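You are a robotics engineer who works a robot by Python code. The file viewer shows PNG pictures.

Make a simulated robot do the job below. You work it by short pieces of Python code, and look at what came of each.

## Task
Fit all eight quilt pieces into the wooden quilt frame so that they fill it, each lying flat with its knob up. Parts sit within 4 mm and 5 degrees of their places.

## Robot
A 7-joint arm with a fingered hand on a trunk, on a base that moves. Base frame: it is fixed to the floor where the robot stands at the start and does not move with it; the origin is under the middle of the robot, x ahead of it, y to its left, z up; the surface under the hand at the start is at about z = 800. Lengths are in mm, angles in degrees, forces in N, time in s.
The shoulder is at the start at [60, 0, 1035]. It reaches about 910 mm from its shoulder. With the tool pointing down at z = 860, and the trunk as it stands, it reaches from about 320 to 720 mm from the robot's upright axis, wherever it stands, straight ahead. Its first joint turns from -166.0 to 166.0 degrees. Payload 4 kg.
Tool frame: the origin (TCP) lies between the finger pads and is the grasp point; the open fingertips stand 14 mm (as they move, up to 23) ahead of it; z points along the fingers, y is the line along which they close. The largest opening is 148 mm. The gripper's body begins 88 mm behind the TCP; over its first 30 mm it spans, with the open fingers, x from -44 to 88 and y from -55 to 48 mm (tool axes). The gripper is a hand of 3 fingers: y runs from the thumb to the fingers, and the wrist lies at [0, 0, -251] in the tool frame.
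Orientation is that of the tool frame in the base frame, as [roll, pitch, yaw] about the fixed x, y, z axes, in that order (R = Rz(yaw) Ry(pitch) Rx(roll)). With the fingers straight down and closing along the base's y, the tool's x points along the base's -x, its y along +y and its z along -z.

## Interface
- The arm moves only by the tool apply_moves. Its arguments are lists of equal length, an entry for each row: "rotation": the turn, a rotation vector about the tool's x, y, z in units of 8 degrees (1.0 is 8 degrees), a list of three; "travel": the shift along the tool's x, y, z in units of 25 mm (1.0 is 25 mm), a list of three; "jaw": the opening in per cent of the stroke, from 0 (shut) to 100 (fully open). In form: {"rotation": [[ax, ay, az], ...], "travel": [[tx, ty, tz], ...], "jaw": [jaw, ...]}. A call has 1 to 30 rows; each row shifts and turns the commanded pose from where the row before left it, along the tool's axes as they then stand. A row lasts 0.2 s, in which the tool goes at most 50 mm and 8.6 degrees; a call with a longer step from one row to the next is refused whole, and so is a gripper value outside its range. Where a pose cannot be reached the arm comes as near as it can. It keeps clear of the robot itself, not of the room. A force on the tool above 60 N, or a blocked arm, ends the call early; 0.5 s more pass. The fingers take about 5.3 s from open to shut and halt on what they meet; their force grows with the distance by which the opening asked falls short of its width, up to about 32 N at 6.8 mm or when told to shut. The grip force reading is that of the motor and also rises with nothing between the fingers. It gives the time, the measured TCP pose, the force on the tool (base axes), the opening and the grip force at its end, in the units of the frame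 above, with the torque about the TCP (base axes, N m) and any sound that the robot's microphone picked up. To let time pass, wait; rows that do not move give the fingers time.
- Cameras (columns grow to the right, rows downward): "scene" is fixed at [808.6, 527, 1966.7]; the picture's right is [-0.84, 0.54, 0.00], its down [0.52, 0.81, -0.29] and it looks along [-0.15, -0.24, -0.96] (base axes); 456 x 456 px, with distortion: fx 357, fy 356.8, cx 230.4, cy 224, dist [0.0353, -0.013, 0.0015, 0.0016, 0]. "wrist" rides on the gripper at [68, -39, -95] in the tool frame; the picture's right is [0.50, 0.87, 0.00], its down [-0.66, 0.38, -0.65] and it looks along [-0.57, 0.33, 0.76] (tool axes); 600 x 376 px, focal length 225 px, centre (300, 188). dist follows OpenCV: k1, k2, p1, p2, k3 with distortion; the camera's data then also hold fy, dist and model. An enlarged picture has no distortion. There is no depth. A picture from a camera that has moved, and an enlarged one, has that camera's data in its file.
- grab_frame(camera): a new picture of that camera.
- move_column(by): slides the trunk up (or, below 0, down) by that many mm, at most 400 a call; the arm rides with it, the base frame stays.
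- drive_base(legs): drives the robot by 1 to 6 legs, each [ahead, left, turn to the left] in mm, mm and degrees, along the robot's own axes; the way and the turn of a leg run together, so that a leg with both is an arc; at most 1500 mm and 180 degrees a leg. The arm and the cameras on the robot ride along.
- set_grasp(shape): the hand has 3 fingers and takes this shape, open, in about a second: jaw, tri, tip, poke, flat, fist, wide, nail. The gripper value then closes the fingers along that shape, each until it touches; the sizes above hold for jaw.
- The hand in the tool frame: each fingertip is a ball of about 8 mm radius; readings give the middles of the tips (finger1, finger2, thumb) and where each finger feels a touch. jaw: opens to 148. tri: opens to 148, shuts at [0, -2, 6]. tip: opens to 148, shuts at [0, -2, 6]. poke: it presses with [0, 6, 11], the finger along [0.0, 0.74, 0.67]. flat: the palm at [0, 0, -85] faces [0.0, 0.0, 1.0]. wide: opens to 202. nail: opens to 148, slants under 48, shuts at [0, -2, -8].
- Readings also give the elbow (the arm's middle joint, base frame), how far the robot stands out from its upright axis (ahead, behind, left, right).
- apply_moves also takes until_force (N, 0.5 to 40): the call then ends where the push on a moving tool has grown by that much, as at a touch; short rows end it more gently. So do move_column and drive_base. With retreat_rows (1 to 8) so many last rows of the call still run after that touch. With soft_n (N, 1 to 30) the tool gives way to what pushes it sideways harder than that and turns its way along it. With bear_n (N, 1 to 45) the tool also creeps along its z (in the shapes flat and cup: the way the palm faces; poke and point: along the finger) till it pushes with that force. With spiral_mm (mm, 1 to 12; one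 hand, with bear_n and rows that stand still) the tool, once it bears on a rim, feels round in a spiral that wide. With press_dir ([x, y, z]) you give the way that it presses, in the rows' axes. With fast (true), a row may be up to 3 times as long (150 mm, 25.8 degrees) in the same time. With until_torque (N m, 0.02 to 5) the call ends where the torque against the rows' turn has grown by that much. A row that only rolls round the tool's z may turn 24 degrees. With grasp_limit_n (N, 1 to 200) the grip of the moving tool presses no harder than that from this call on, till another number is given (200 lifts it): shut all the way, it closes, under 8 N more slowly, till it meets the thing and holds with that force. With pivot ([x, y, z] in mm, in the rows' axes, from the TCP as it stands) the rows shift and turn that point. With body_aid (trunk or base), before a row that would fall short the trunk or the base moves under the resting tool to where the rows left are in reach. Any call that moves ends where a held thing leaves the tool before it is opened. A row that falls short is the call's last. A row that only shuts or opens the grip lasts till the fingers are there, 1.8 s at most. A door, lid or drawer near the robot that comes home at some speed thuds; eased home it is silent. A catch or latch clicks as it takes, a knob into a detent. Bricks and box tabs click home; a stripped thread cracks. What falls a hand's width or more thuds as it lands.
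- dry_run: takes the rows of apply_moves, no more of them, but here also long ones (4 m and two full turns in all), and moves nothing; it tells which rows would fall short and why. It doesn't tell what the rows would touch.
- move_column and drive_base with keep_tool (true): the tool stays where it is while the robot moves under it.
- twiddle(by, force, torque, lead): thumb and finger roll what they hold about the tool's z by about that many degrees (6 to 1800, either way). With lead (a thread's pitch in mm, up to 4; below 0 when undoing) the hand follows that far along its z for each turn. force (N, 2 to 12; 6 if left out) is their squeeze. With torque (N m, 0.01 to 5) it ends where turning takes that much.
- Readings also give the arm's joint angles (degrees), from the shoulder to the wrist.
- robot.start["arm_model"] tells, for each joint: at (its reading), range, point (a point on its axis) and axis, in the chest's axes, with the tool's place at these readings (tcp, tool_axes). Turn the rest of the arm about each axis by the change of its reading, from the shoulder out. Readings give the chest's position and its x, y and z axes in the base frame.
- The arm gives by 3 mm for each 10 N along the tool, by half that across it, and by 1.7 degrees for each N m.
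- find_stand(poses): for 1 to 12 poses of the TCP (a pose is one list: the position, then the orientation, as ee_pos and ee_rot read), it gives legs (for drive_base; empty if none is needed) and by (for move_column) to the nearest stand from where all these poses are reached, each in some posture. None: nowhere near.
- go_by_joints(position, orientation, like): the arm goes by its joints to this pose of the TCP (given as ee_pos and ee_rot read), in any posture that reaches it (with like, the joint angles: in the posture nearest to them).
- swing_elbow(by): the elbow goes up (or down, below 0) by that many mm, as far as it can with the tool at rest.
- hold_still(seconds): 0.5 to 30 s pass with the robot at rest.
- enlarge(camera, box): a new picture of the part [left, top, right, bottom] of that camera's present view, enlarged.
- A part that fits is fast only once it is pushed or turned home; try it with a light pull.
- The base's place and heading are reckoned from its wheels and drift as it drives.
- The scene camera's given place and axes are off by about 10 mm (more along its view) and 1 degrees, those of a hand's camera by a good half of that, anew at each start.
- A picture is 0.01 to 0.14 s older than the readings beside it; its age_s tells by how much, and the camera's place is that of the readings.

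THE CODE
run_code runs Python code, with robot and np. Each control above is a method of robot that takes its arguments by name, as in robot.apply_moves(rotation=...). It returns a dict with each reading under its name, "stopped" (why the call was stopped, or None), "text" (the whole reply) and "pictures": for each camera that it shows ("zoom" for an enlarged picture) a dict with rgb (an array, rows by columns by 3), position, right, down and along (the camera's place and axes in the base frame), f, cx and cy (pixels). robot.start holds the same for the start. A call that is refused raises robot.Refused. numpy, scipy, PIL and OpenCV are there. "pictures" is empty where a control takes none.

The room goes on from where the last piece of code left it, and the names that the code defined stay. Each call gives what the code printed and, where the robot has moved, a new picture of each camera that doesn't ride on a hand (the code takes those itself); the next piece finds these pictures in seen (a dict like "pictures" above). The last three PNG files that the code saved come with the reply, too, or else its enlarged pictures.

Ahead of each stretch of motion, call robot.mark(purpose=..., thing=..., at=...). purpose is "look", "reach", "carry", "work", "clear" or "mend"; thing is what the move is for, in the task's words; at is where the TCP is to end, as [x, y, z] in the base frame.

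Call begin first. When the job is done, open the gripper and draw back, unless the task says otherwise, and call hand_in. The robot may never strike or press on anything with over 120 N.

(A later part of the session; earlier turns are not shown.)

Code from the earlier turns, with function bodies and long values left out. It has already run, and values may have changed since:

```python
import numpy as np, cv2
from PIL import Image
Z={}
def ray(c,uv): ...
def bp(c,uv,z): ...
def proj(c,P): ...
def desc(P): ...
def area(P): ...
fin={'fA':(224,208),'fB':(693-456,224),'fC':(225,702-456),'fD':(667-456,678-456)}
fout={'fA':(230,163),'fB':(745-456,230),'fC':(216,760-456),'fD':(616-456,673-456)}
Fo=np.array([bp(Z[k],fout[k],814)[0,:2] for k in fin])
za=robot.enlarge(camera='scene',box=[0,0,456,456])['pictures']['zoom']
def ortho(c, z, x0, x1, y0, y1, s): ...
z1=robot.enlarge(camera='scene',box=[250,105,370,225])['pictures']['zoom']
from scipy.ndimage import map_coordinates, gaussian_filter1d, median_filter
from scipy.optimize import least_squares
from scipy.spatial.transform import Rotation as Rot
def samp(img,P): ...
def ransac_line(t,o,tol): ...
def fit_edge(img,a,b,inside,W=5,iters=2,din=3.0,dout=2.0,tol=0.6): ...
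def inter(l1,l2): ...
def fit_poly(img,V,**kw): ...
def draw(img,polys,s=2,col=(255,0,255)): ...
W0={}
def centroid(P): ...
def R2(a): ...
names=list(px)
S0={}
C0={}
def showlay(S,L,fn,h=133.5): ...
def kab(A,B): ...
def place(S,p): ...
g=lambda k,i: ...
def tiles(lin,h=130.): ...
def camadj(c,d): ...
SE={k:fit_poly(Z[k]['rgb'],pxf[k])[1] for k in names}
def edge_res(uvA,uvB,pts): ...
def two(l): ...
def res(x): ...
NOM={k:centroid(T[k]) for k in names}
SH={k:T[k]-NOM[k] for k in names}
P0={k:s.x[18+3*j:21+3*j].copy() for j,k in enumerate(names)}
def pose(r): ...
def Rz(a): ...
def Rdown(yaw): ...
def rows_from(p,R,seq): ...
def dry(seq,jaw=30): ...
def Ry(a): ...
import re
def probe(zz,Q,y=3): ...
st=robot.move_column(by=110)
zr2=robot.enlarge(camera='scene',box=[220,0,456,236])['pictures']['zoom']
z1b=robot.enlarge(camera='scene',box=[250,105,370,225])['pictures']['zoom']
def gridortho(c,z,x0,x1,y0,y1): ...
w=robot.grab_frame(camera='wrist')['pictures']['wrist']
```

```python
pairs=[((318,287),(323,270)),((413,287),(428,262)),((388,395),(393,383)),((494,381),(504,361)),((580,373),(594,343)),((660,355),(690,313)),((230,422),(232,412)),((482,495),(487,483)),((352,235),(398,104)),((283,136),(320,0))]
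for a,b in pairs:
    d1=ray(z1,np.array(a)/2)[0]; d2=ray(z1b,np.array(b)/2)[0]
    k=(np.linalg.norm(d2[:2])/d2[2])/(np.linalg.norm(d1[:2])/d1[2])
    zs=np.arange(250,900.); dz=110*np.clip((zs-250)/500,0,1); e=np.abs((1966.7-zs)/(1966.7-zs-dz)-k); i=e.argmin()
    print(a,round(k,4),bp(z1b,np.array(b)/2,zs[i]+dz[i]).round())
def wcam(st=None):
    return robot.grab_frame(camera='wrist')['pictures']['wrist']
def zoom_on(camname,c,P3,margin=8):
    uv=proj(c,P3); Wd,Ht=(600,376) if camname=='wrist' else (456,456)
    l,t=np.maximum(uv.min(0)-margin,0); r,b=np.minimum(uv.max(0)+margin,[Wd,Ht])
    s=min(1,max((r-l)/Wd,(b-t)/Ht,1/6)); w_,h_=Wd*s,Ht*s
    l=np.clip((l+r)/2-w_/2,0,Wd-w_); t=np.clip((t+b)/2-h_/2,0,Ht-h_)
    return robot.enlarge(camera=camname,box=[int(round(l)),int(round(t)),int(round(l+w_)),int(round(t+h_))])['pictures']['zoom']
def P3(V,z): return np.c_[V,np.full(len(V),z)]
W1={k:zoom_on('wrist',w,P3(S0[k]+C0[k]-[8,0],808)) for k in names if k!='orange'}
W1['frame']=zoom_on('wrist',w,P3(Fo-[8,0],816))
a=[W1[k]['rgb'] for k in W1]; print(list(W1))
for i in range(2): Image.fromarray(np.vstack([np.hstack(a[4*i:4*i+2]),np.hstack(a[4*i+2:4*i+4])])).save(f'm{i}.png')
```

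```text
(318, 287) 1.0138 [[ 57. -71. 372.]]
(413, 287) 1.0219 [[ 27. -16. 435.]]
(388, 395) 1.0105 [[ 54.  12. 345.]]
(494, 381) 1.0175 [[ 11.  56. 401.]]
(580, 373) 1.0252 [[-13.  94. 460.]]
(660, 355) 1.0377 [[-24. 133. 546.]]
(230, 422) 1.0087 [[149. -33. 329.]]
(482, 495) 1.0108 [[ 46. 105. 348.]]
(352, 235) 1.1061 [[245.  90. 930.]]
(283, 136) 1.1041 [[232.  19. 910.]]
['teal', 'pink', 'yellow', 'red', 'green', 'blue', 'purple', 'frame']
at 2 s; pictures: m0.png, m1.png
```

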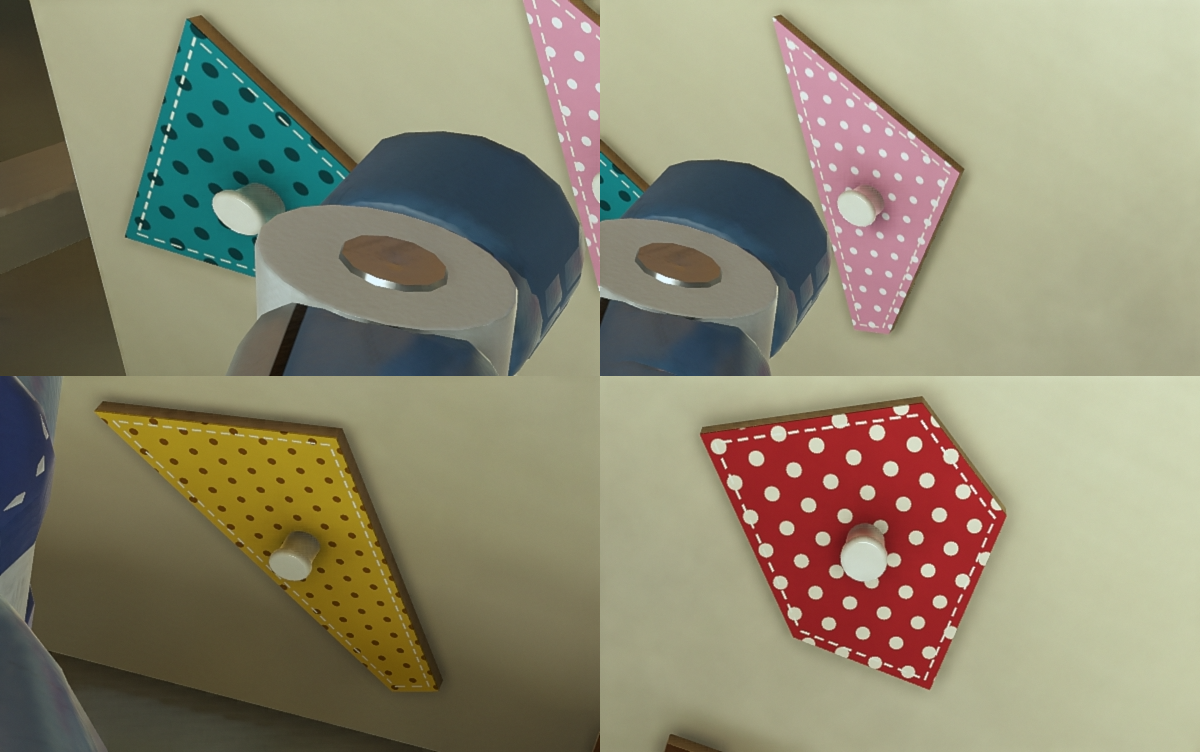

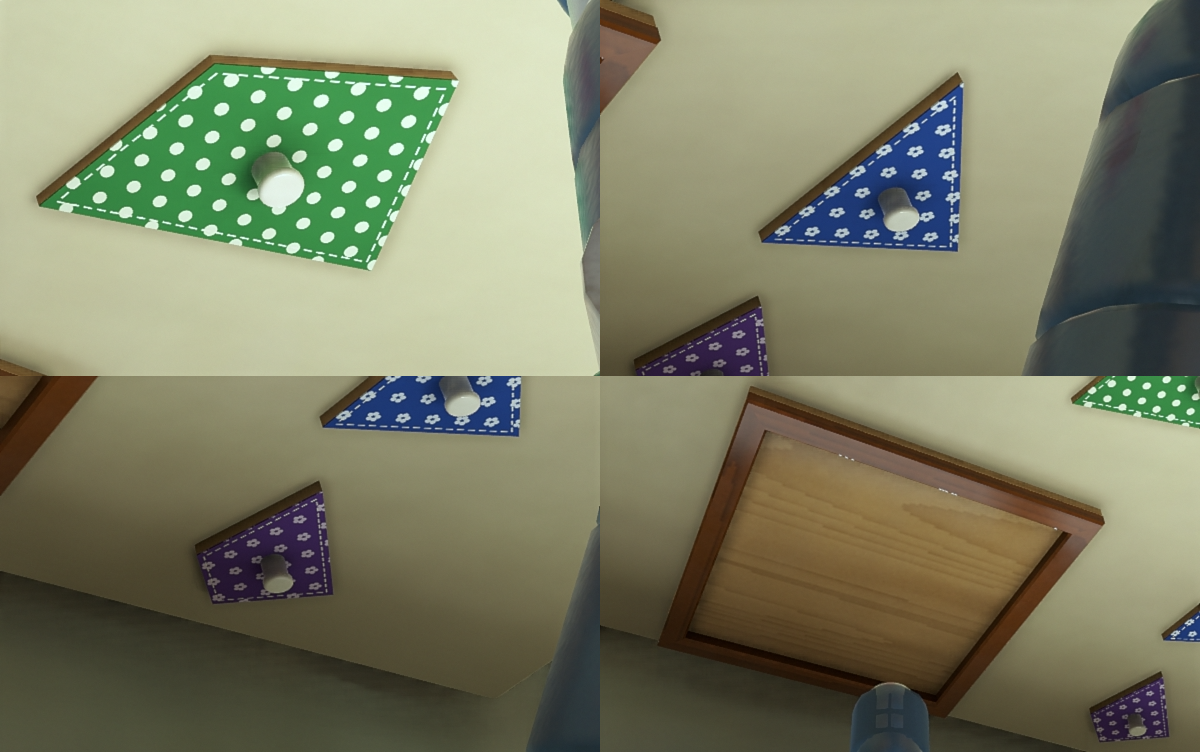

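```python
pts0={('red','red'):{0:(106,69),1:(388,32),2:(493,166),3:(397,363),4:(227,303)},
('green','green'):{0:(60,241),1:(273,90),3:(443,309)},('teal','teal'):{1:(75,29),0:(37,284),2:(366,261)},
('yellow','yellow'):{1:(314,85),2:(448,346),3:(396,345)},('bp','blue'):{2:(254,191),0:(489,34)},('bp','purple'):{0:(250,254),1:(257,352),2:(124,361),3:(108,315)},
('frame','fin'):{0:(163,76),1:(524,185),3:(72,290)},('frame','fout'):{0:(141,44),1:(562,173),3:(45,297)}}
pts1={('teal','teal'):{1:(187,20),0:(125,237)},('pink','pink'):{0:(172,18),1:(359,174),2:(289,335),3:(254,332)},('yellow','yellow'):{0:(95,35),1:(338,62),2:(435,316),3:(391,315)},
('red','red'):{0:(100,58),1:(322,27),2:(407,140),3:(330,313),4:(193,261)},('green','green'):{0:(38,205),1:(212,63),2:(459,79),3:(372,270)},('blue','blue'):{0:(363,84),1:(358,252),2:(162,243)},
('purple','purple'):{0:(324,116),1:(333,218),2:(213,228),3:(196,180)},('frame','fin'):{0:(164,55),1:(471,157),3:(84,264)},('frame','fout'):{0:(148,25),1:(505,146),3:(58,269)}}
SQ=np.array([[-1,-1],[-1,1],[1,1],[1,-1.]])
def inset(V,d):
    n=len(V); Ls=[]
    for i in range(n):
        e=V[(i+1)%n]-V[i]; e=e/np.linalg.norm(e); m=np.array([e[1],-e[0]]); Ls.append((V[i]+d*m,V[(i+1)%n]+d*m))
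    return np.array([inter(Ls[i-1],Ls[i]) for i in range(n)])
SHI={k:inset(SH[k],0.3) for k in names}
def unpack(x):
    return dict(sc=x[0:6],wr=x[6:12],s=x[12],zp=x[13],zf=x[14],hi=x[15],ho=x[16],fr=x[17:20],P={k:x[20+3*j:23+3*j] for j,k in enumerate(names)},v=x[44:].reshape(-1,6))
def geom(M,k):
    if k=='fin': return P3(place(SQ*M['hi'],M['fr']),M['zf'])
    if k=='fout': return P3(place(SQ*M['ho'],M['fr']),M['zf'])
    return P3(place(SHI[k]*M['s'],M['P'][k]),M['zp'])
def res(x):
    M=unpack(x); r=[]
    for k in names:
        uv=proj(camadj(Z[k],M['sc']),geom(M,k))
        for i,l in enumerate(SE[k]): r+=list(edge_res(uv[i],uv[(i+1)%len(uv)],two(l))/0.2)
    for i,k in enumerate(fin):
        c=camadj(Z[k],M['sc']); r+=list((proj(c,geom(M,'fin')[i])[0]-fin[k])/0.8)+list((proj(c,geom(M,'fout')[i])[0]-fout[k])/0.8)
    for j,(Wv,pts) in enumerate([(W0,pts0),(W1,pts1)]):
        for (im,k),d in pts.items():
            uv=proj(camadj(camadj(Wv[im],M['v'][j]),M['wr']),geom(M,k))
            for i in d: r+=list((uv[i]-d[i])/0.8)
    r+=list(M['sc']/[10,10,15,1,1,1])+list(M['wr']/[4,4,6,.5,.5,.5])+list((M['v']/[.7,.7,.7,.07,.07,.07]).ravel())+[(M['zp']-808)/5]
    return np.array(r)
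x0=np.r_[np.zeros(12),1,808,816,132.5,152.5,776,283,6,np.ravel([P0[k] for k in names]),np.zeros(12)]
s=least_squares(res,x0,loss='soft_l1'); M=unpack(s.x); sd=unpack(np.sqrt(np.diag(np.linalg.inv(s.jac.T@s.jac))))
np.set_printoptions(precision=2,suppress=True,linewidth=160)
print(np.std(s.fun),np.abs(s.fun).max())
for k in M: print(k,M[k],sd[k] if k!='P' else '')
xBA=s.x.copy()
cs=camadj(za,M['sc'])
TE=bp(cs,np.array([(386,155),(849,666),(115,329)])/2,M['zp']-8); print(TE)
# knob top height
for k,uv in {'yellow':(290,189),'green':(281,187),'blue':(301,217),'purple':(278,205),'teal':(236,212),'pink':(257,207)}.items():
    c=camadj(camadj(W1[k],M['v'][1]),M['wr']); f_=least_squares(lambda h:proj(c,np.r_[M['P'][k][:2],h])[0]-uv,[825.]); print(k,f_.x-M['zp'],f_.fun)
```

```text
0.9032726900882821 4.239060759937274
sc [-6.01 -5.86 21.06  0.48  0.31 -0.27] [6.52 5.39 9.58 0.05 0.15 0.45]
wr [ 1.27  1.38 -1.7   0.08  0.44  0.09] [4.11 3.92 5.11 0.06 0.31 0.36]
s 0.9953263832432258 0.008319717701530172
zp 806.7143177876575 4.1014076021041035
zf 819.8755424880195 4.075003228754192
hi 131.27088070360193 1.1111659735421862
ho 150.85168553599513 1.2686838453042195
fr [775.13 271.3    6.23] [5.63 5.61 0.47]
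P {'orange': array([ 865.69, -235.04,  -75.22]), 'teal': array([ 662.42, -246.24,  255.68]), 'pink': array([ 573.9 , -109.58, -248.18]), 'yellow': array([838.23, -33.53,  29.9 ]), 'red': array([516.74, 136.3 , -14.43]), 'green': array([470.19, 387.76,  25.68]), 'blue': array([643.46, 597.79, 115.72]), 'purple': array([822.88, 624.46, 345.41])} 
v [[-0.64 -0.24  0.   -0.02 -0.01 -0.02]
 [ 0.75  0.29 -0.02  0.02  0.02  0.02]] [[0.85 0.63 0.59 0.06 0.06 0.06]
 [0.87 0.65 0.61 0.06 0.06 0.06]]
[[ 417.2  -349.17  798.71]
 [ 298.49  831.42  798.71]
 [1003.9  -289.99  798.71]]
yellow [15.96] [0.47 0.29]
green [15.62] [-0.13  0.07]
blue [14.56] [ 0.06 -0.03]
purple [14.57] [-0.26  0.07]
teal [17.25] [1.19 2.59]
pink [14.53] [0.81 1.15]
at 2 s; pictures: none, as the robot has not moved
```

```python
a=robot.enlarge(camera='wrist',box=[0,250,200,376])['pictures']['zoom']
b=robot.enlarge(camera='wrist',box=[400,250,600,376])['pictures']['zoom']
c=robot.enlarge(camera='wrist',box=[130,200,410,376])['pictures']['zoom']
d=robot.enlarge(camera='wrist',box=[0,100,200,226])['pictures']['zoom']
gam=lambda im:(255*(im/255.)**0.6).astype(np.uint8)
Image.fromarray(gam(np.vstack([np.hstack([a['rgb'],b['rgb']]),np.hstack([c['rgb'],d['rgb']])]))).save('a.png')
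e=robot.enlarge(camera='scene',box=[0,220,236,456])['pictures']['zoom']
Image.fromarray(e['rgb']).resize((912,912),Image.LANCZOS).save('b.png')
e2=robot.enlarge(camera='scene',box=[0,60,160,220])['pictures']['zoom']
Image.fromarray(gam(e2['rgb'])).resize((912,912),Image.LANCZOS).save('c.png')
wa,wb,wc,wd=a,b,c,d
```

```text
at 2 s; pictures: a.png, b.png, c.png
```

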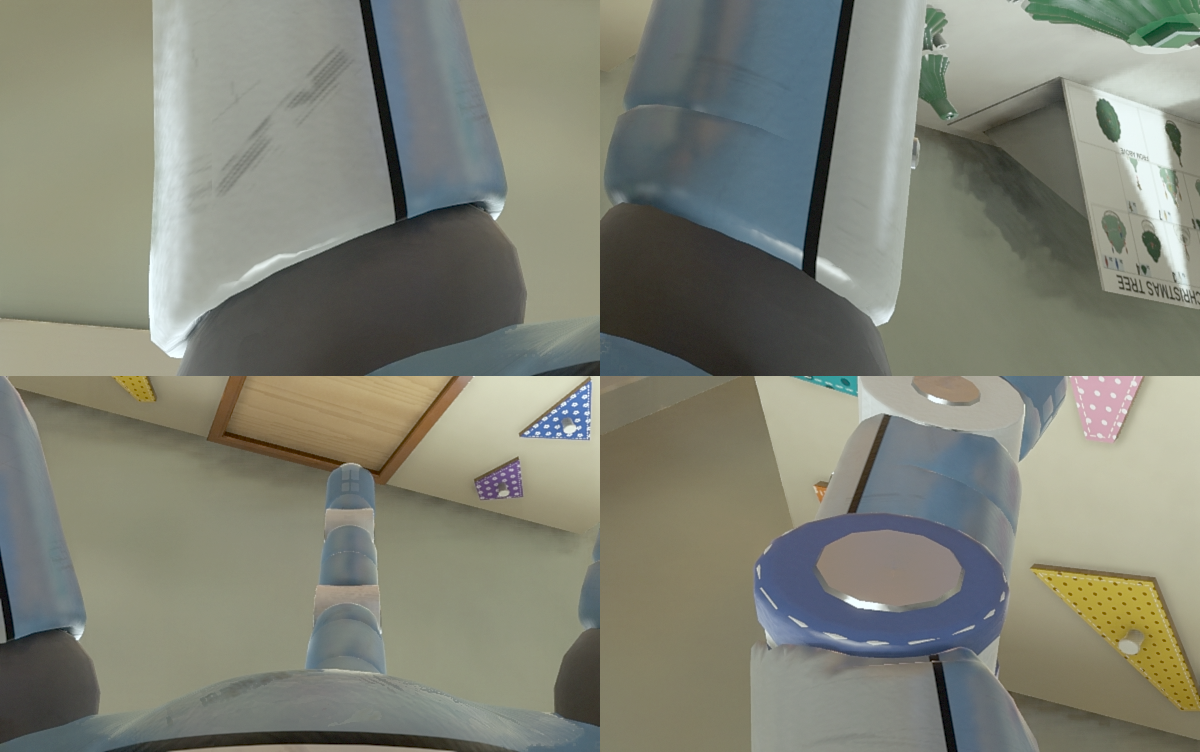

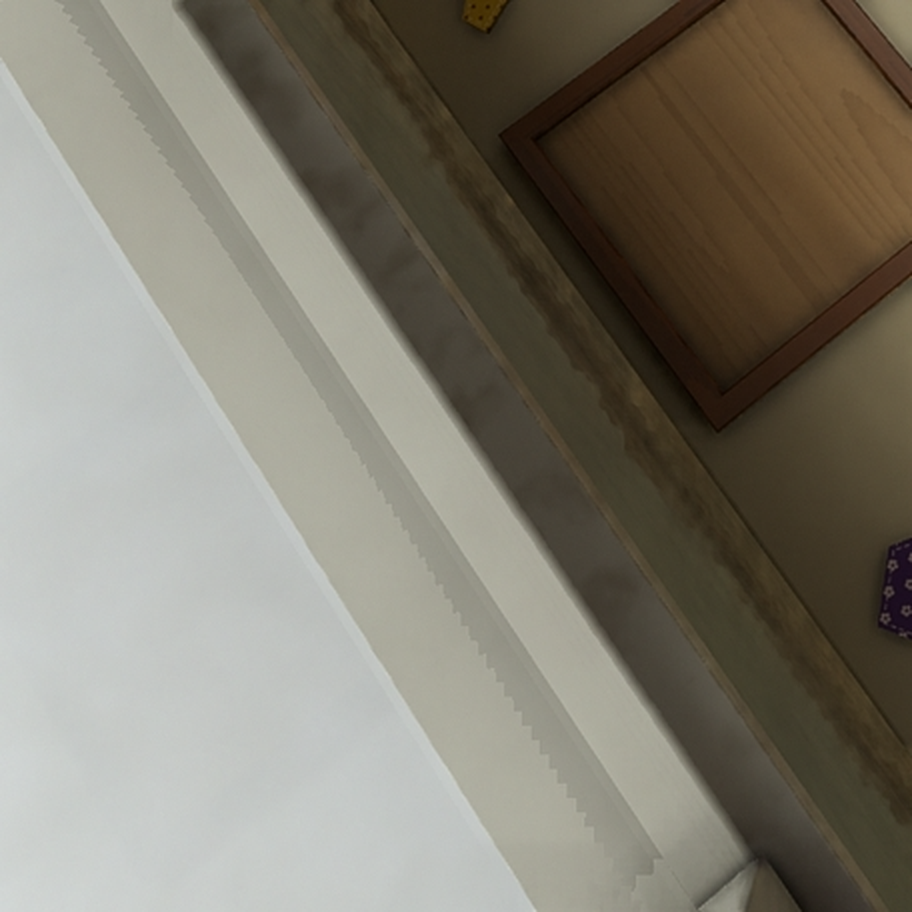

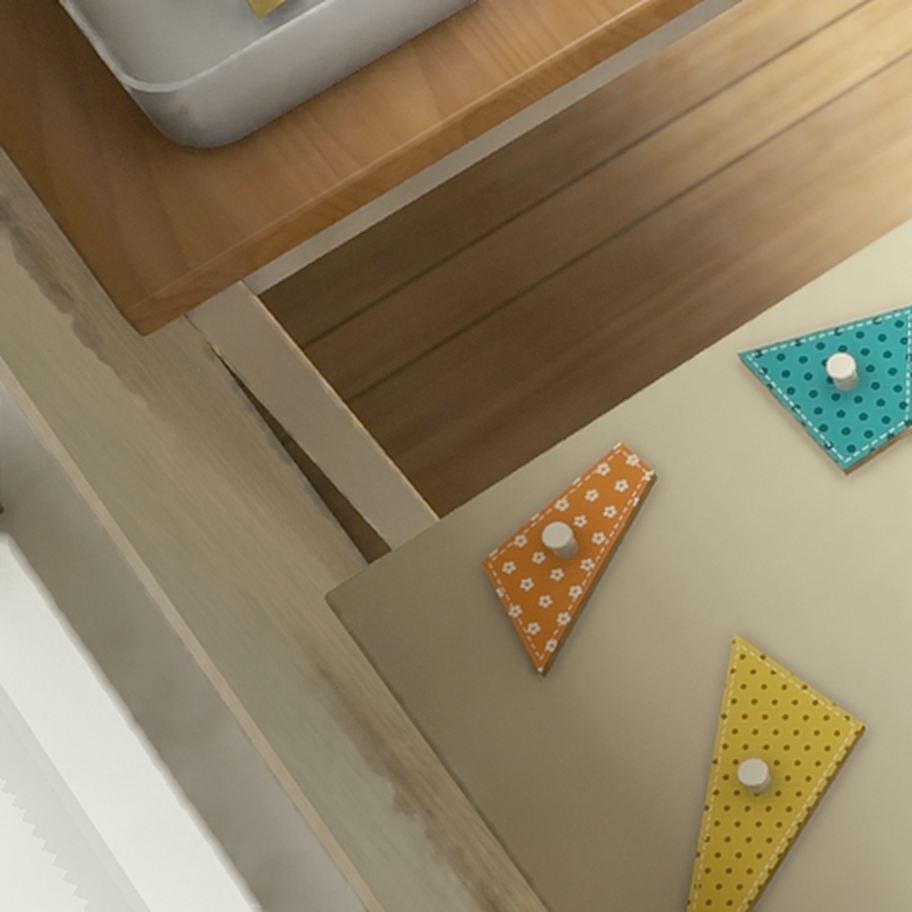

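```python
a=robot.enlarge(camera='wrist',box=[365,60,465,123])['pictures']['zoom']
Image.fromarray(a['rgb']).save('a.png')
E0=TE[0,:2]; tha=np.degrees(np.arctan2(-(TE[1,0]-TE[0,0]),TE[1,1]-TE[0,1]))
du=lambda P:(np.atleast_2d(P)[:,:2]-E0)@R2(tha)
print(tha,du(TE),du(bp(camadj(w,M['wr']),[(405,93),(414,85),(422,88)],0)))
for k in names: print(k,du(M['P'][k]),du(place(NOM[k],M['fr'])))
# wall: line of colour change seen by both cameras
for zz in (1150,1200,1250,1270):
    print(zz,du(bp(camadj(wa,M['wr']),[(5,319),(145,329)],zz))[:,0],du(bp(camadj(e2,M['sc']),np.array([(200,640),(370,890)])/2,zz))[:,0])
```

```text
5.7416608273863705 [[   0.      0.  ]
 [   0.   1186.55]
 [ 589.68    0.19]] [[  75.19 1116.68]
 [  21.97 1132.32]
 [  15.93 1183.54]]
orange [[457.66  68.69]] [[517.26 525.61]]
teal [[254.29  77.88]] [[506.9  625.48]]
pink [[179.89 222.72]] [[315.4  529.87]]
yellow [[450.49 271.94]] [[443.99 676.09]]
red [[147.61 473.08]] [[414.75 576.93]]
green [[126.45 727.93]] [[332.98 647.94]]
blue [[319.86 919.58]] [[462.27 495.95]]
purple [[501.05 928.16]] [[372.01 490.08]]
1150 [768.39 763.47] [608.16 609.22]
1200 [469.89 466.74] [599.8  600.78]
1250 [171.38 170.01] [591.43 592.35]
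1270 [51.98 51.31] [588.08 588.97]
at 2 s; pictures: a.png
```

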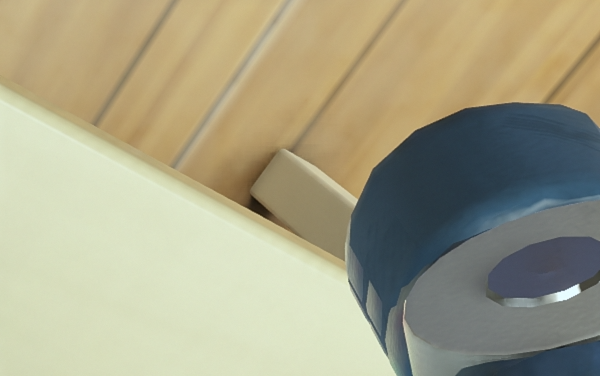

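```python
tgt=E0+R2(tha)@np.array([-150,395.]); dv=R2(-tha/2)@(tgt-np.array(st['robot x, y, heading'][:2])); print(tgt,dv)
robot.mark(purpose='reach',thing='orange quilt piece',at=[866,-235,825])
st=robot.drive_base(legs=[[float(dv[0]),float(dv[1]),float(tha)]]); print(st['text'])
w=wcam(); Image.fromarray(w['rgb']).save('w.png')
zr3=robot.enlarge(camera='scene',box=[150,20,370,240])['pictures']['zoom']
Image.fromarray(zr3['rgb']).resize((912,912),Image.LANCZOS).save('a.png')
```

```text
[228.43  28.84] [230.16  14.63]
time_s: 4.3
ee_pos: [604.7, 150.0, 1192.0]
ee_rot: [-180.0, 0.0, -174.4]
wrist_force: [0.1, -0.4, -0.8]
ft_torque: [0.0, 0.01, 0.0]
opening: 147.9
gripper_force: 0.0
shape: jaw
fingertips: [[70.5, 41.2, 5.6], [-71.7, 41.4, 6.0], [-0.3, -82.5, 6.5]]
joint angles: [-11.2, -3.7, 3.5, 107.2, 0.2, 76.5, -75.3]
elbow: [302.2, 37.1, 1484.4]
trunk travel left (down, up): [-580.0, 10.0]
robot x, y, heading: [225.8, 26.1, 5.6]
stands out: [469.0, 328.0, 329.0, 282.0]
chest position: [226.9, 25.6, 1143.4]
chest axes: [[0.9952, 0.0975, -0.0003], [-0.0975, 0.9952, -0.0002], [0.0003, 0.0002, 1.0]]
at 4 s; pictures: scene, w.png, a.png
```

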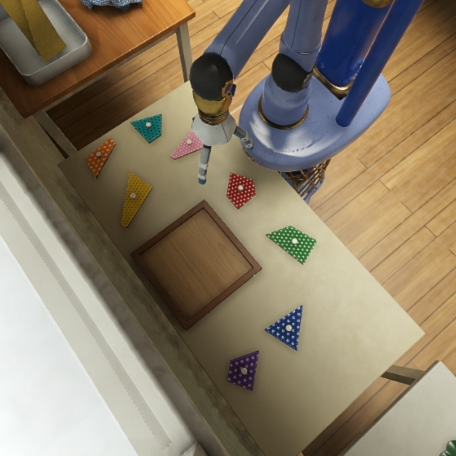

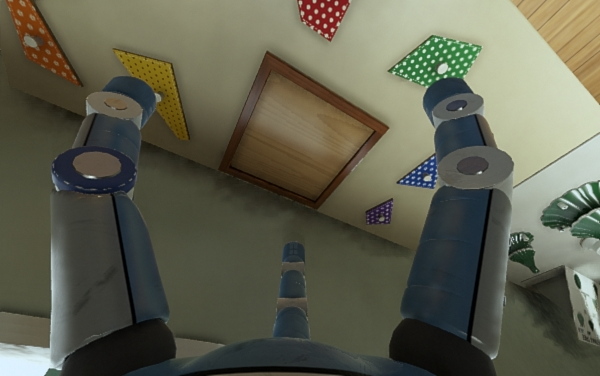

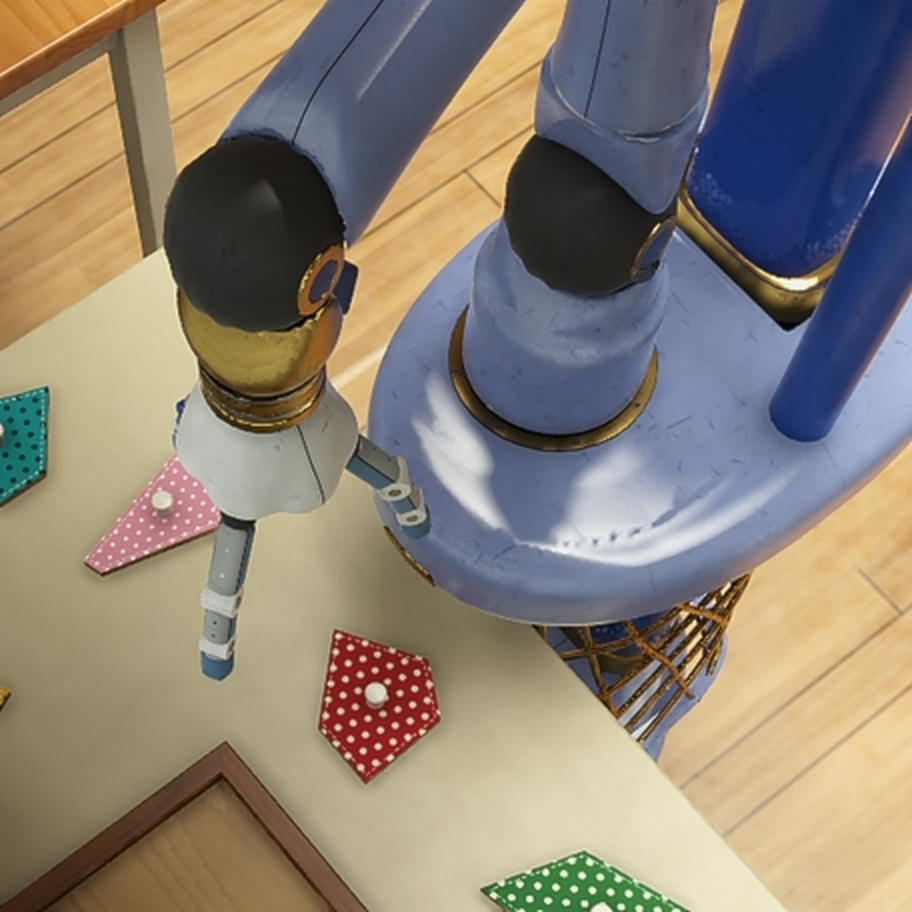

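```python
wc_=camadj(w,M['wr'])
W2={k:zoom_on('wrist',wc_,geom(M,k)) for k in ['orange','yellow','green','purple','fout']}
for i in range(4): W2['c%d'%i]=zoom_on('wrist',wc_,geom(M,'fin')[i:i+1])
st2=st
ims=[draw(W2[k]['rgb'],[proj(camadj(W2[k],M['wr']),geom(M,q))-0.5 for q in ([k] if k in names else ['fin','fout'])],s=1) for k in W2]
Image.fromarray(np.vstack([np.hstack(ims[0:2]),np.hstack(ims[2:4])])).save('m0.png')
ims=[gam(W2['c%d'%i]['rgb']) for i in range(4)]
Image.fromarray(np.vstack([np.hstack(ims[0:2]),np.hstack(ims[2:4])])).save('m1.png')
Image.fromarray(draw(W2['fout']['rgb'],[proj(camadj(W2['fout'],M['wr']),geom(M,q))-0.5 for q in ['fin','fout']])).save('m2.png')
```

```text
at 4 s; pictures: m0.png, m1.png, m2.png
```

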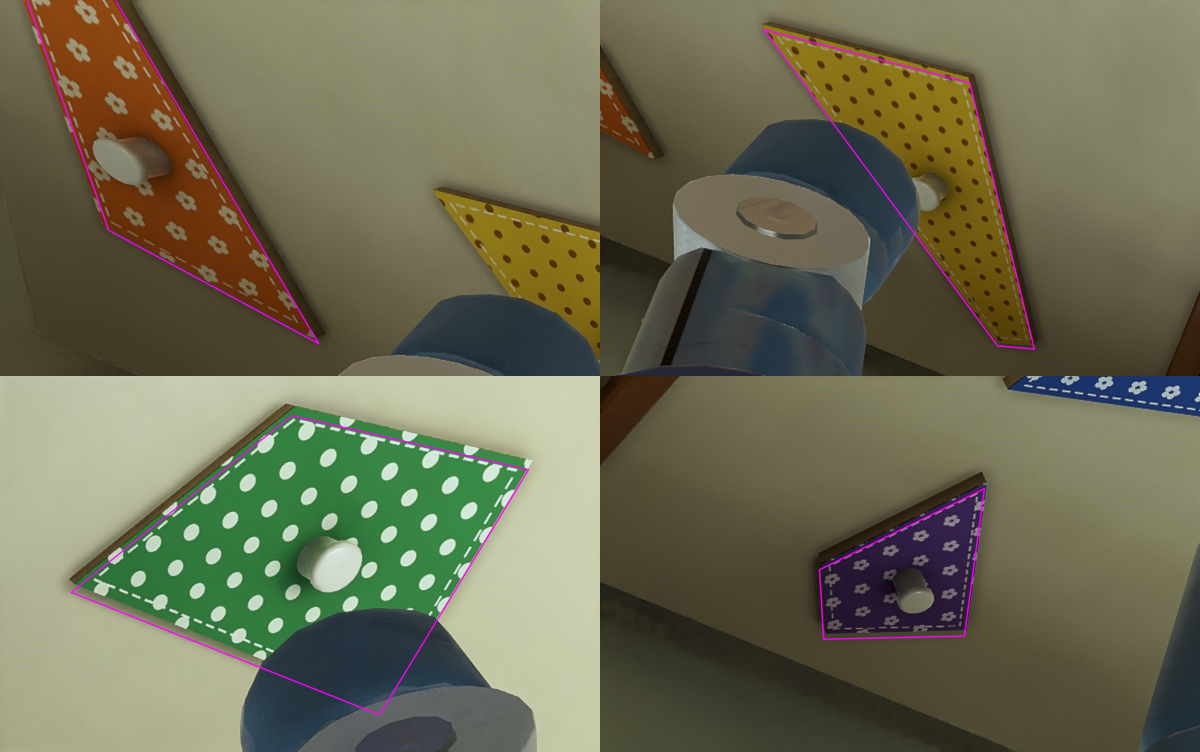

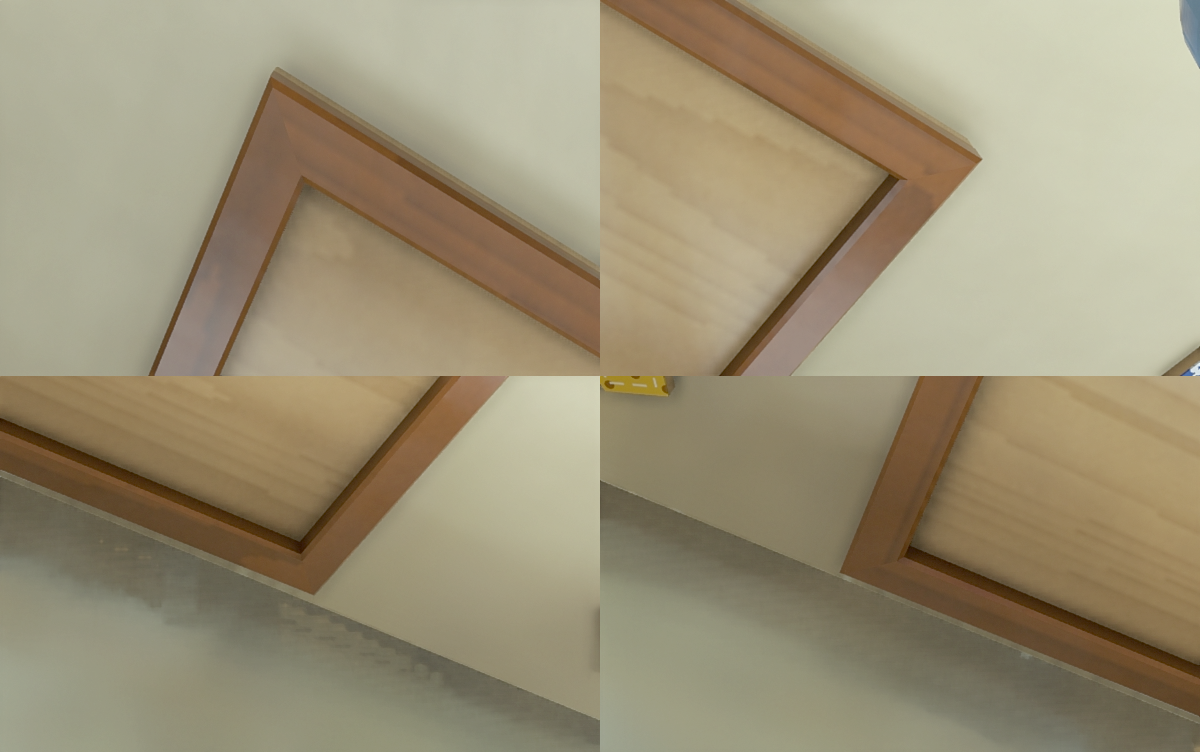

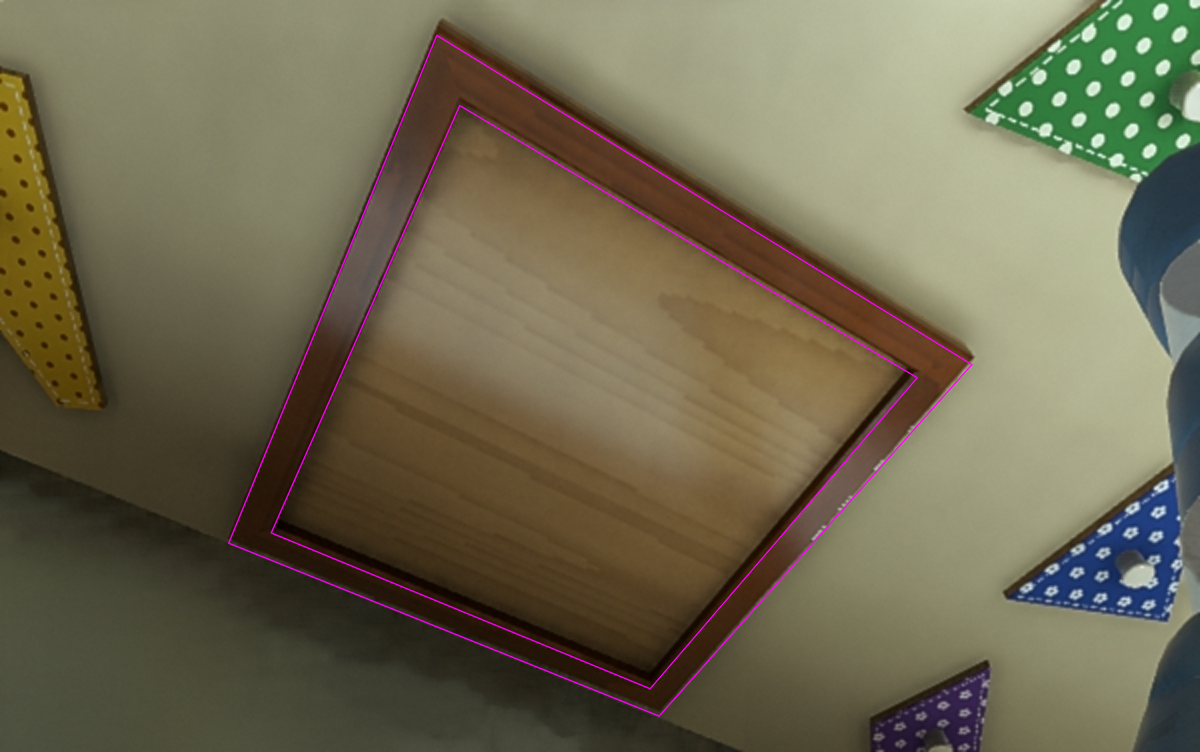

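```python
CMD=np.r_[st['ee_pos'],st['ee_rot'][2]+180]   # x,y,z,yaw of the commanded pose
def ease(t): return t*t*(3-2*t)
def run(path,jaw,check=True,**kw):
    global CMD,st
    rot,tr=rows_from(CMD[:3],Rdown(CMD[3]),[(p[:3],Rdown(p[3])) for p in path])
    jw=[float(jaw)]*len(rot) if np.isscalar(jaw) else [float(j) for j in jaw]
    if check:
        d=robot.dry_run(rotation=rot,travel=tr,jaw=jw)
        if 'every row' not in d['text']: raise RuntimeError(d['text'])
    st=robot.apply_moves(rotation=rot,travel=tr,jaw=jw,**kw)
    CMD=np.array(path[-1],float)
    print('cmd',CMD,'| at',st['ee_pos'],st['ee_rot'],'F',st['wrist_force'],'open',st['opening'],'grip',st['gripper_force'],'stopped',st['stopped'])
    if st['stopped']: print(st['text'])
    return st
def bez(ctrl,n):
    t=ease(np.arange(1,n+1)/n); C=[np.array(c,float) for c in ctrl]
    from math import comb
    m=len(C)-1
    return [sum(comb(m,i)*u**i*(1-u)**(m-i)*C[i] for i in range(m+1)) for u in t]
goal=np.r_[M['P']['orange'][:2]+[2,0],870,-55]
robot.mark(purpose='reach',thing='orange quilt piece',at=[868,-235,825])
run(bez([CMD,goal+[0,0,110,0],goal],22),28)
print(st['text'])
w=wcam(); Image.fromarray(draw(w['rgb'],[proj(camadj(w,M['wr']),geom(M,'orange'))-0.5])).save('w.png'); print(w['position'])
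```

```text
cmd [ 867.69 -235.04  870.    -55.  ] | at [866.3, -234.8, 871.8] [-179.8, 0.0, 124.7] F [-0.2, -0.3, 0.3] open 41.5 grip 0.1 stopped None
time_s: 9.1
ee_pos: [866.3, -234.8, 871.8]
ee_rot: [-179.8, 0.0, 124.7]
wrist_force: [-0.2, -0.3, 0.3]
ft_torque: [0.01, -0.03, 0.0]
opening: 41.5
gripper_force: 0.1
shape: jaw
fingertips: [[25.8, 14.7, 5.9], [-25.7, 14.4, 6.4], [-0.5, -28.6, 6.0]]
joint angles: [25.2, 70.7, -13.7, 44.8, 14.0, 65.7, -64.8]
elbow: [596.7, -86.0, 1221.1]
joints allow a turn about the tool's z of: [250.0, -120.0]
trunk travel left (down, up): [-580.0, 10.0]
robot x, y, heading: [225.5, 26.1, 5.6]
stands out: [673.0, 328.0, 329.0, 374.0]
chest position: [226.4, 25.3, 1143.4]
chest axes: [[0.9952, 0.0974, -0.0001], [-0.0974, 0.9952, 0.0], [0.0001, 0.0, 1.0]]
[ 796.  -202.2  966.3]
at 9 s; pictures: scene, w.png
```

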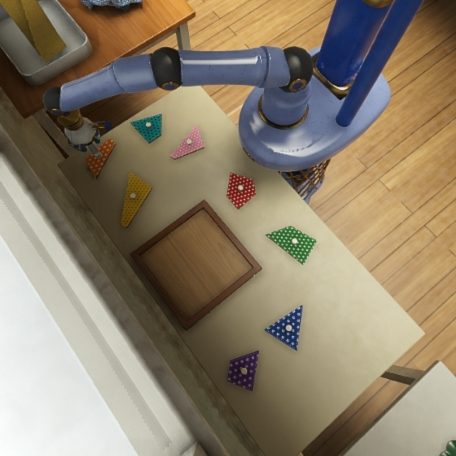

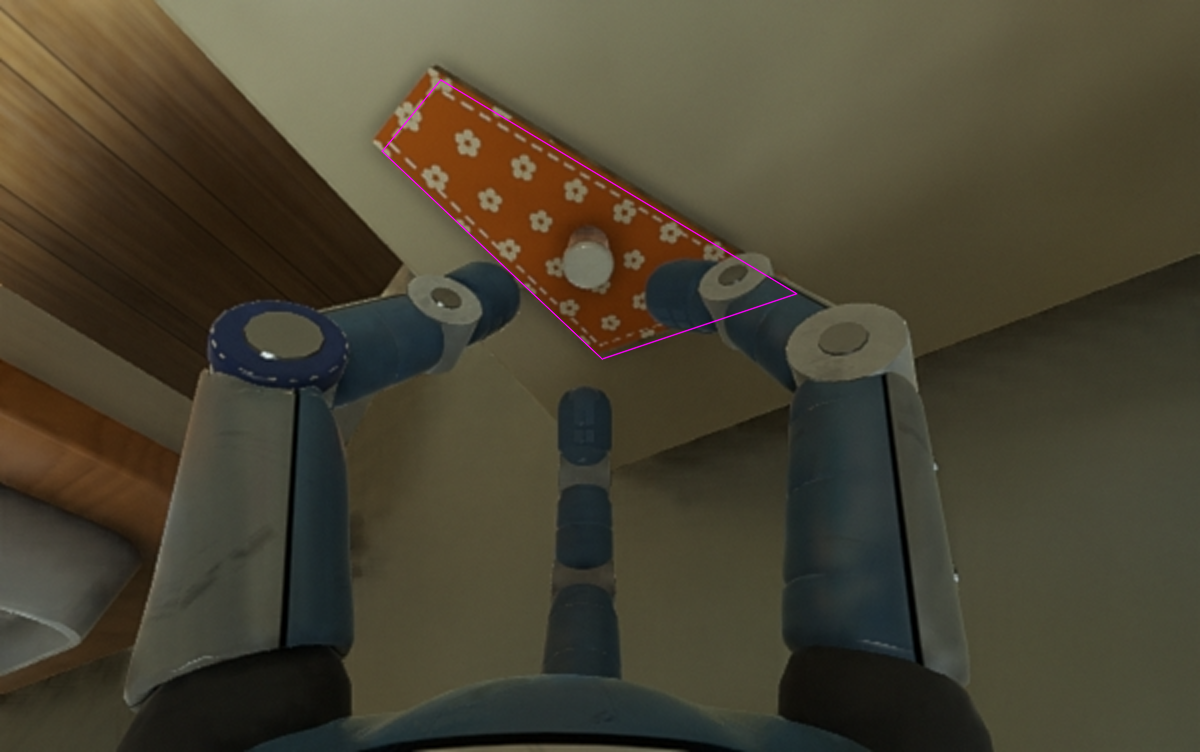

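```python
def mkmask(polys,dil=4):
    m=np.zeros((752,1200),np.uint8)
    for p in polys: cv2.fillPoly(m,[np.array(p,np.int32)],1)
    m[670:,100:1000]=1
    return cv2.dilate(m,np.ones((2*dil+1,2*dil+1),np.uint8))
MOPEN=mkmask([[(520,290),(505,262),(475,260),(445,273),(412,275),(405,290),(325,303),(270,296),(215,310),(205,345),(200,372),(120,700),(105,752),(355,752),(355,680),(345,408),(455,378),(475,345),(515,320)],
[(643,290),(655,263),(700,257),(755,250),(775,268),(835,300),(885,303),(912,330),(920,385),(972,680),(1000,752),(778,752),(780,640),(790,395),(720,345),(705,335),(660,325)],
[(557,400),(570,386),(600,386),(613,400),(614,590),(623,680),(540,680),(553,590)]])
MWIDE=mkmask([[(205,175),(230,150),(285,155),(315,190),(308,225),(282,260),(275,385),(340,620),(350,752),(100,752),(98,385),(105,310),(150,290),(172,190)],
[(845,190),(865,158),(925,152),(940,180),(970,195),(972,235),(992,292),(1030,320),(1028,420),(1000,752),(780,752),(802,620),(870,390),(868,265)],
[(562,495),(575,482),(600,482),(612,495),(614,590),(623,680),(540,680),(553,590)]])
def valid(c,uv,mask):
    ok=(uv[...,0]>2)&(uv[...,0]<c['rgb'].shape[1]-2)&(uv[...,1]>2)&(uv[...,1]<c['rgb'].shape[0]-2)
    if mask is None: return ok
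    u=np.clip(((uv[...,0]-c['cx'])/c['f']*225.2+300)*2,0,1199).astype(int); v=np.clip(((uv[...,1]-c['cy'])/c['f']*225.2+188)*2,0,751).astype(int)
    return ok&(mask[v,u]==0)
def T6(p,V):   # p = x,y,theta,z,tiltx,tilty
    V=np.asarray(V,float); Q=np.c_[V[:,:2]@R2(p[2]).T,V[:,2] if V.shape[1]==3 else np.zeros(len(V))]
    return Rot.from_rotvec(np.radians([p[4],p[5],0])).apply(Q)+[p[0],p[1],p[3]]
def edge_samples(V,step=1.0,end=2.0):
    P=[];N=[];I=[]
    for i in range(len(V)):
        a,b=V[i],V[(i+1)%len(V)]; L=np.linalg.norm(b-a); e=(b-a)/L; n=np.array([-e[1],e[0]])
        if (V.mean(0)-a)@n>0: n=-n
        for t in np.arange(end,L-end,step): P.append(a+t*e);N.append(n);I.append(i)
    return np.array(P),np.array(N),np.array(I)
def coarse(c,V,p,mask,rng=6,ra=3):
    p=np.array(p,float); P,N,I=edge_samples(V,2.0)
    uv=proj(c,T6(p,np.vstack([P*0.7,P*0.55]))); ok=valid(c,uv,mask); cin=np.median(samp(c['rgb'],uv[ok]-0.5),0)
    im=c['rgb'].astype(float)+3; cs_=(im@(cin+3))/np.linalg.norm(im,axis=2)/np.linalg.norm(cin+3)
    like=cv2.GaussianBlur(np.exp(-(np.degrees(np.arccos(np.clip(cs_,-1,1)))/5)**2),(0,0),1)
    def score(q):
        a=proj(c,T6(q,P-1.2*N)); b=proj(c,T6(q,P+1.2*N)); ok=valid(c,a,mask)&valid(c,b,mask)
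        return (like[a[ok,1].astype(int),a[ok,0].astype(int)]-like[b[ok,1].astype(int),b[ok,0].astype(int)]).sum()
    for r_,s_,a_,as_ in [(rng,1.5,ra,1.5),(1,0.5,1,0.5)]:
        cand=[p+[x,y,t,0,0,0] for x in np.arange(-r_,r_+.01,s_) for y in np.arange(-r_,r_+.01,s_) for t in np.arange(-a_,a_+.01,as_)]
        p=max(cand,key=score)
    return p
def edges(c,V,p,mask,din=1.6,dout=1.0,which=None,minc=14):
    P,N,I=edge_samples(V,0.7); out=[]
    for i in range(len(V)):
        if which is not None and i not in which: continue
        Pi,Ni=P[I==i],N[I==i]
        X=T6(p,Pi); front=(X-c['position'])@c['along']>20
        u0=proj(c,X); du_=proj(c,T6(p,Pi+Ni))-u0
        if front.sum()<12: continue
        e=u0[front][-1]-u0[front][0]; e/=np.linalg.norm(e); n=np.array([-e[1],e[0]]); sc=du_@n
        if np.median(sc[front])<0: n=-n; sc=-sc
        a=np.maximum(din*sc,2.2); b=np.maximum(dout*sc,2.0)
        ok=front&valid(c,u0-a[:,None]*n,mask)&valid(c,u0+b[:,None]*n,mask)
        if ok.sum()<12: continue
        u0,a,b=u0[ok],a[ok],b[ok]; s=-a[:,None]+(a+b)[:,None]*np.linspace(0,1,31)
        Im=samp(c['rgb'],u0[:,None]+s[...,None]*n-0.5); k=min(35,len(u0)//2*2-1)
        cin=median_filter(Im[:,0],size=(k,1),mode='reflect'); co=median_filter(Im[:,-1],size=(k,1),mode='reflect'); d=co-cin
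        q=((Im-cin[:,None])*d[:,None]).sum(-1)/((d*d).sum(-1)[:,None]+1e-6)
        good=(np.linalg.norm(Im[:,0]-cin,axis=1)<np.minimum(25,0.4*np.linalg.norm(d,axis=1)))&(np.linalg.norm(d,axis=1)>minc)&(q.max(1)>0.5)&(q[:,0]<0.5)
        if good.sum()<10: continue
        idx=np.nonzero(good)[0]; j=(q[idx]>0.5).argmax(1)
        o=s[idx,j-1]+(s[idx,j]-s[idx,j-1])*(0.5-q[idx,j-1])/(q[idx,j]-q[idx,j-1]); t=(u0[idx]-u0[0])@e
        cf,inl=ransac_line(t,o,0.6)
        if cf is None or inl.sum()<10: continue
        tt=t[inl].mean()+np.array([-1,1])*t[inl].std()
        out.append((i,u0[0]+tt[:,None]*e+np.polyval(cf,tt)[:,None]*n,min(1,np.sqrt(inl.sum()/60))))
    return out
def eres(c,X,E):
    r=[]
    for i,pts,wt in E:
        A=X[i]-c['position'];B=X[(i+1)%len(X)]-c['position']; n=np.cross(A,B); n/=np.hypot(n@c['right'],n@c['down'])
        r+=list(ray(c,pts)@n*c['f']*wt)
    return r
def fitpose(cams,V,p,mask,sig=(30,30,30,10,0.2,0.2),rng=6,ra=3,verbose=True):
    p0=np.array(p,float); p=coarse(cams[0],V,p0,mask,rng,ra) if rng else p0.copy()
    for it in range(4):
        Es=[edges(c,V,p,mask,*((2.0,2.0) if it<1 else (1.4,1.0))) for c in cams]
        f_=least_squares(lambda q:np.r_[np.concatenate([eres(c,T6(q,V),E) for c,E in zip(cams,Es)])/0.3,(q-p0)/np.array(sig)],p,loss='soft_l1'); p=f_.x
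    if verbose: print('pose',p,'edges',[[e[0] for e in E] for E in Es],'rms px %.2f max %.2f'%(np.std(f_.fun[:-6])*0.3,np.abs(f_.fun[:-6]).max()*0.3))
    return p,Es
def p6(p3,z): return np.r_[p3,z,0,0]
k='orange'; V=SHI[k]*M['s']
zo=zoom_on('wrist',camadj(w,M['wr']),geom(M,k),12); c=camadj(zo,M['wr'])
p,Es=fitpose([c],V,p6(M['P'][k],M['zp']),MOPEN)
print(M['P'][k],M['zp'])
fitpose([c],V,p,MOPEN,sig=(30,30,30,10,5,5),rng=0)
circ=lambda r,h:np.c_[r*np.cos(np.linspace(0,2*np.pi,40)),r*np.sin(np.linspace(0,2*np.pi,40)),np.full(40,h)]
Image.fromarray(draw(zo['rgb'],[proj(c,T6(p,X))-0.5 for X in (V,circ(7.5,0),circ(9,16))])).save('a.png')
zk=zoom_on('wrist',camadj(w,M['wr']),T6(p,circ(9,8)),12)
Image.fromarray(draw(gam(zk['rgb']),[proj(camadj(zk,M['wr']),T6(p,X))-0.5 for X in (circ(7.5,0),circ(9,16))])).save('b.png')
W3={'orange':zo}; st3=st; p_or=p
```

```text
pose [ 861.87 -235.85  -75.16  806.78    0.04   -0.01] edges [[0, 1, 2, 3]] rms px 0.06 max 0.11
[ 865.69 -235.04  -75.22] 806.7143177876575
pose [ 861.82 -235.88  -75.1   806.79    0.22   -0.14] edges [[0, 1, 2, 3]] rms px 0.04 max 0.07
at 9 s; pictures: a.png, b.png
```

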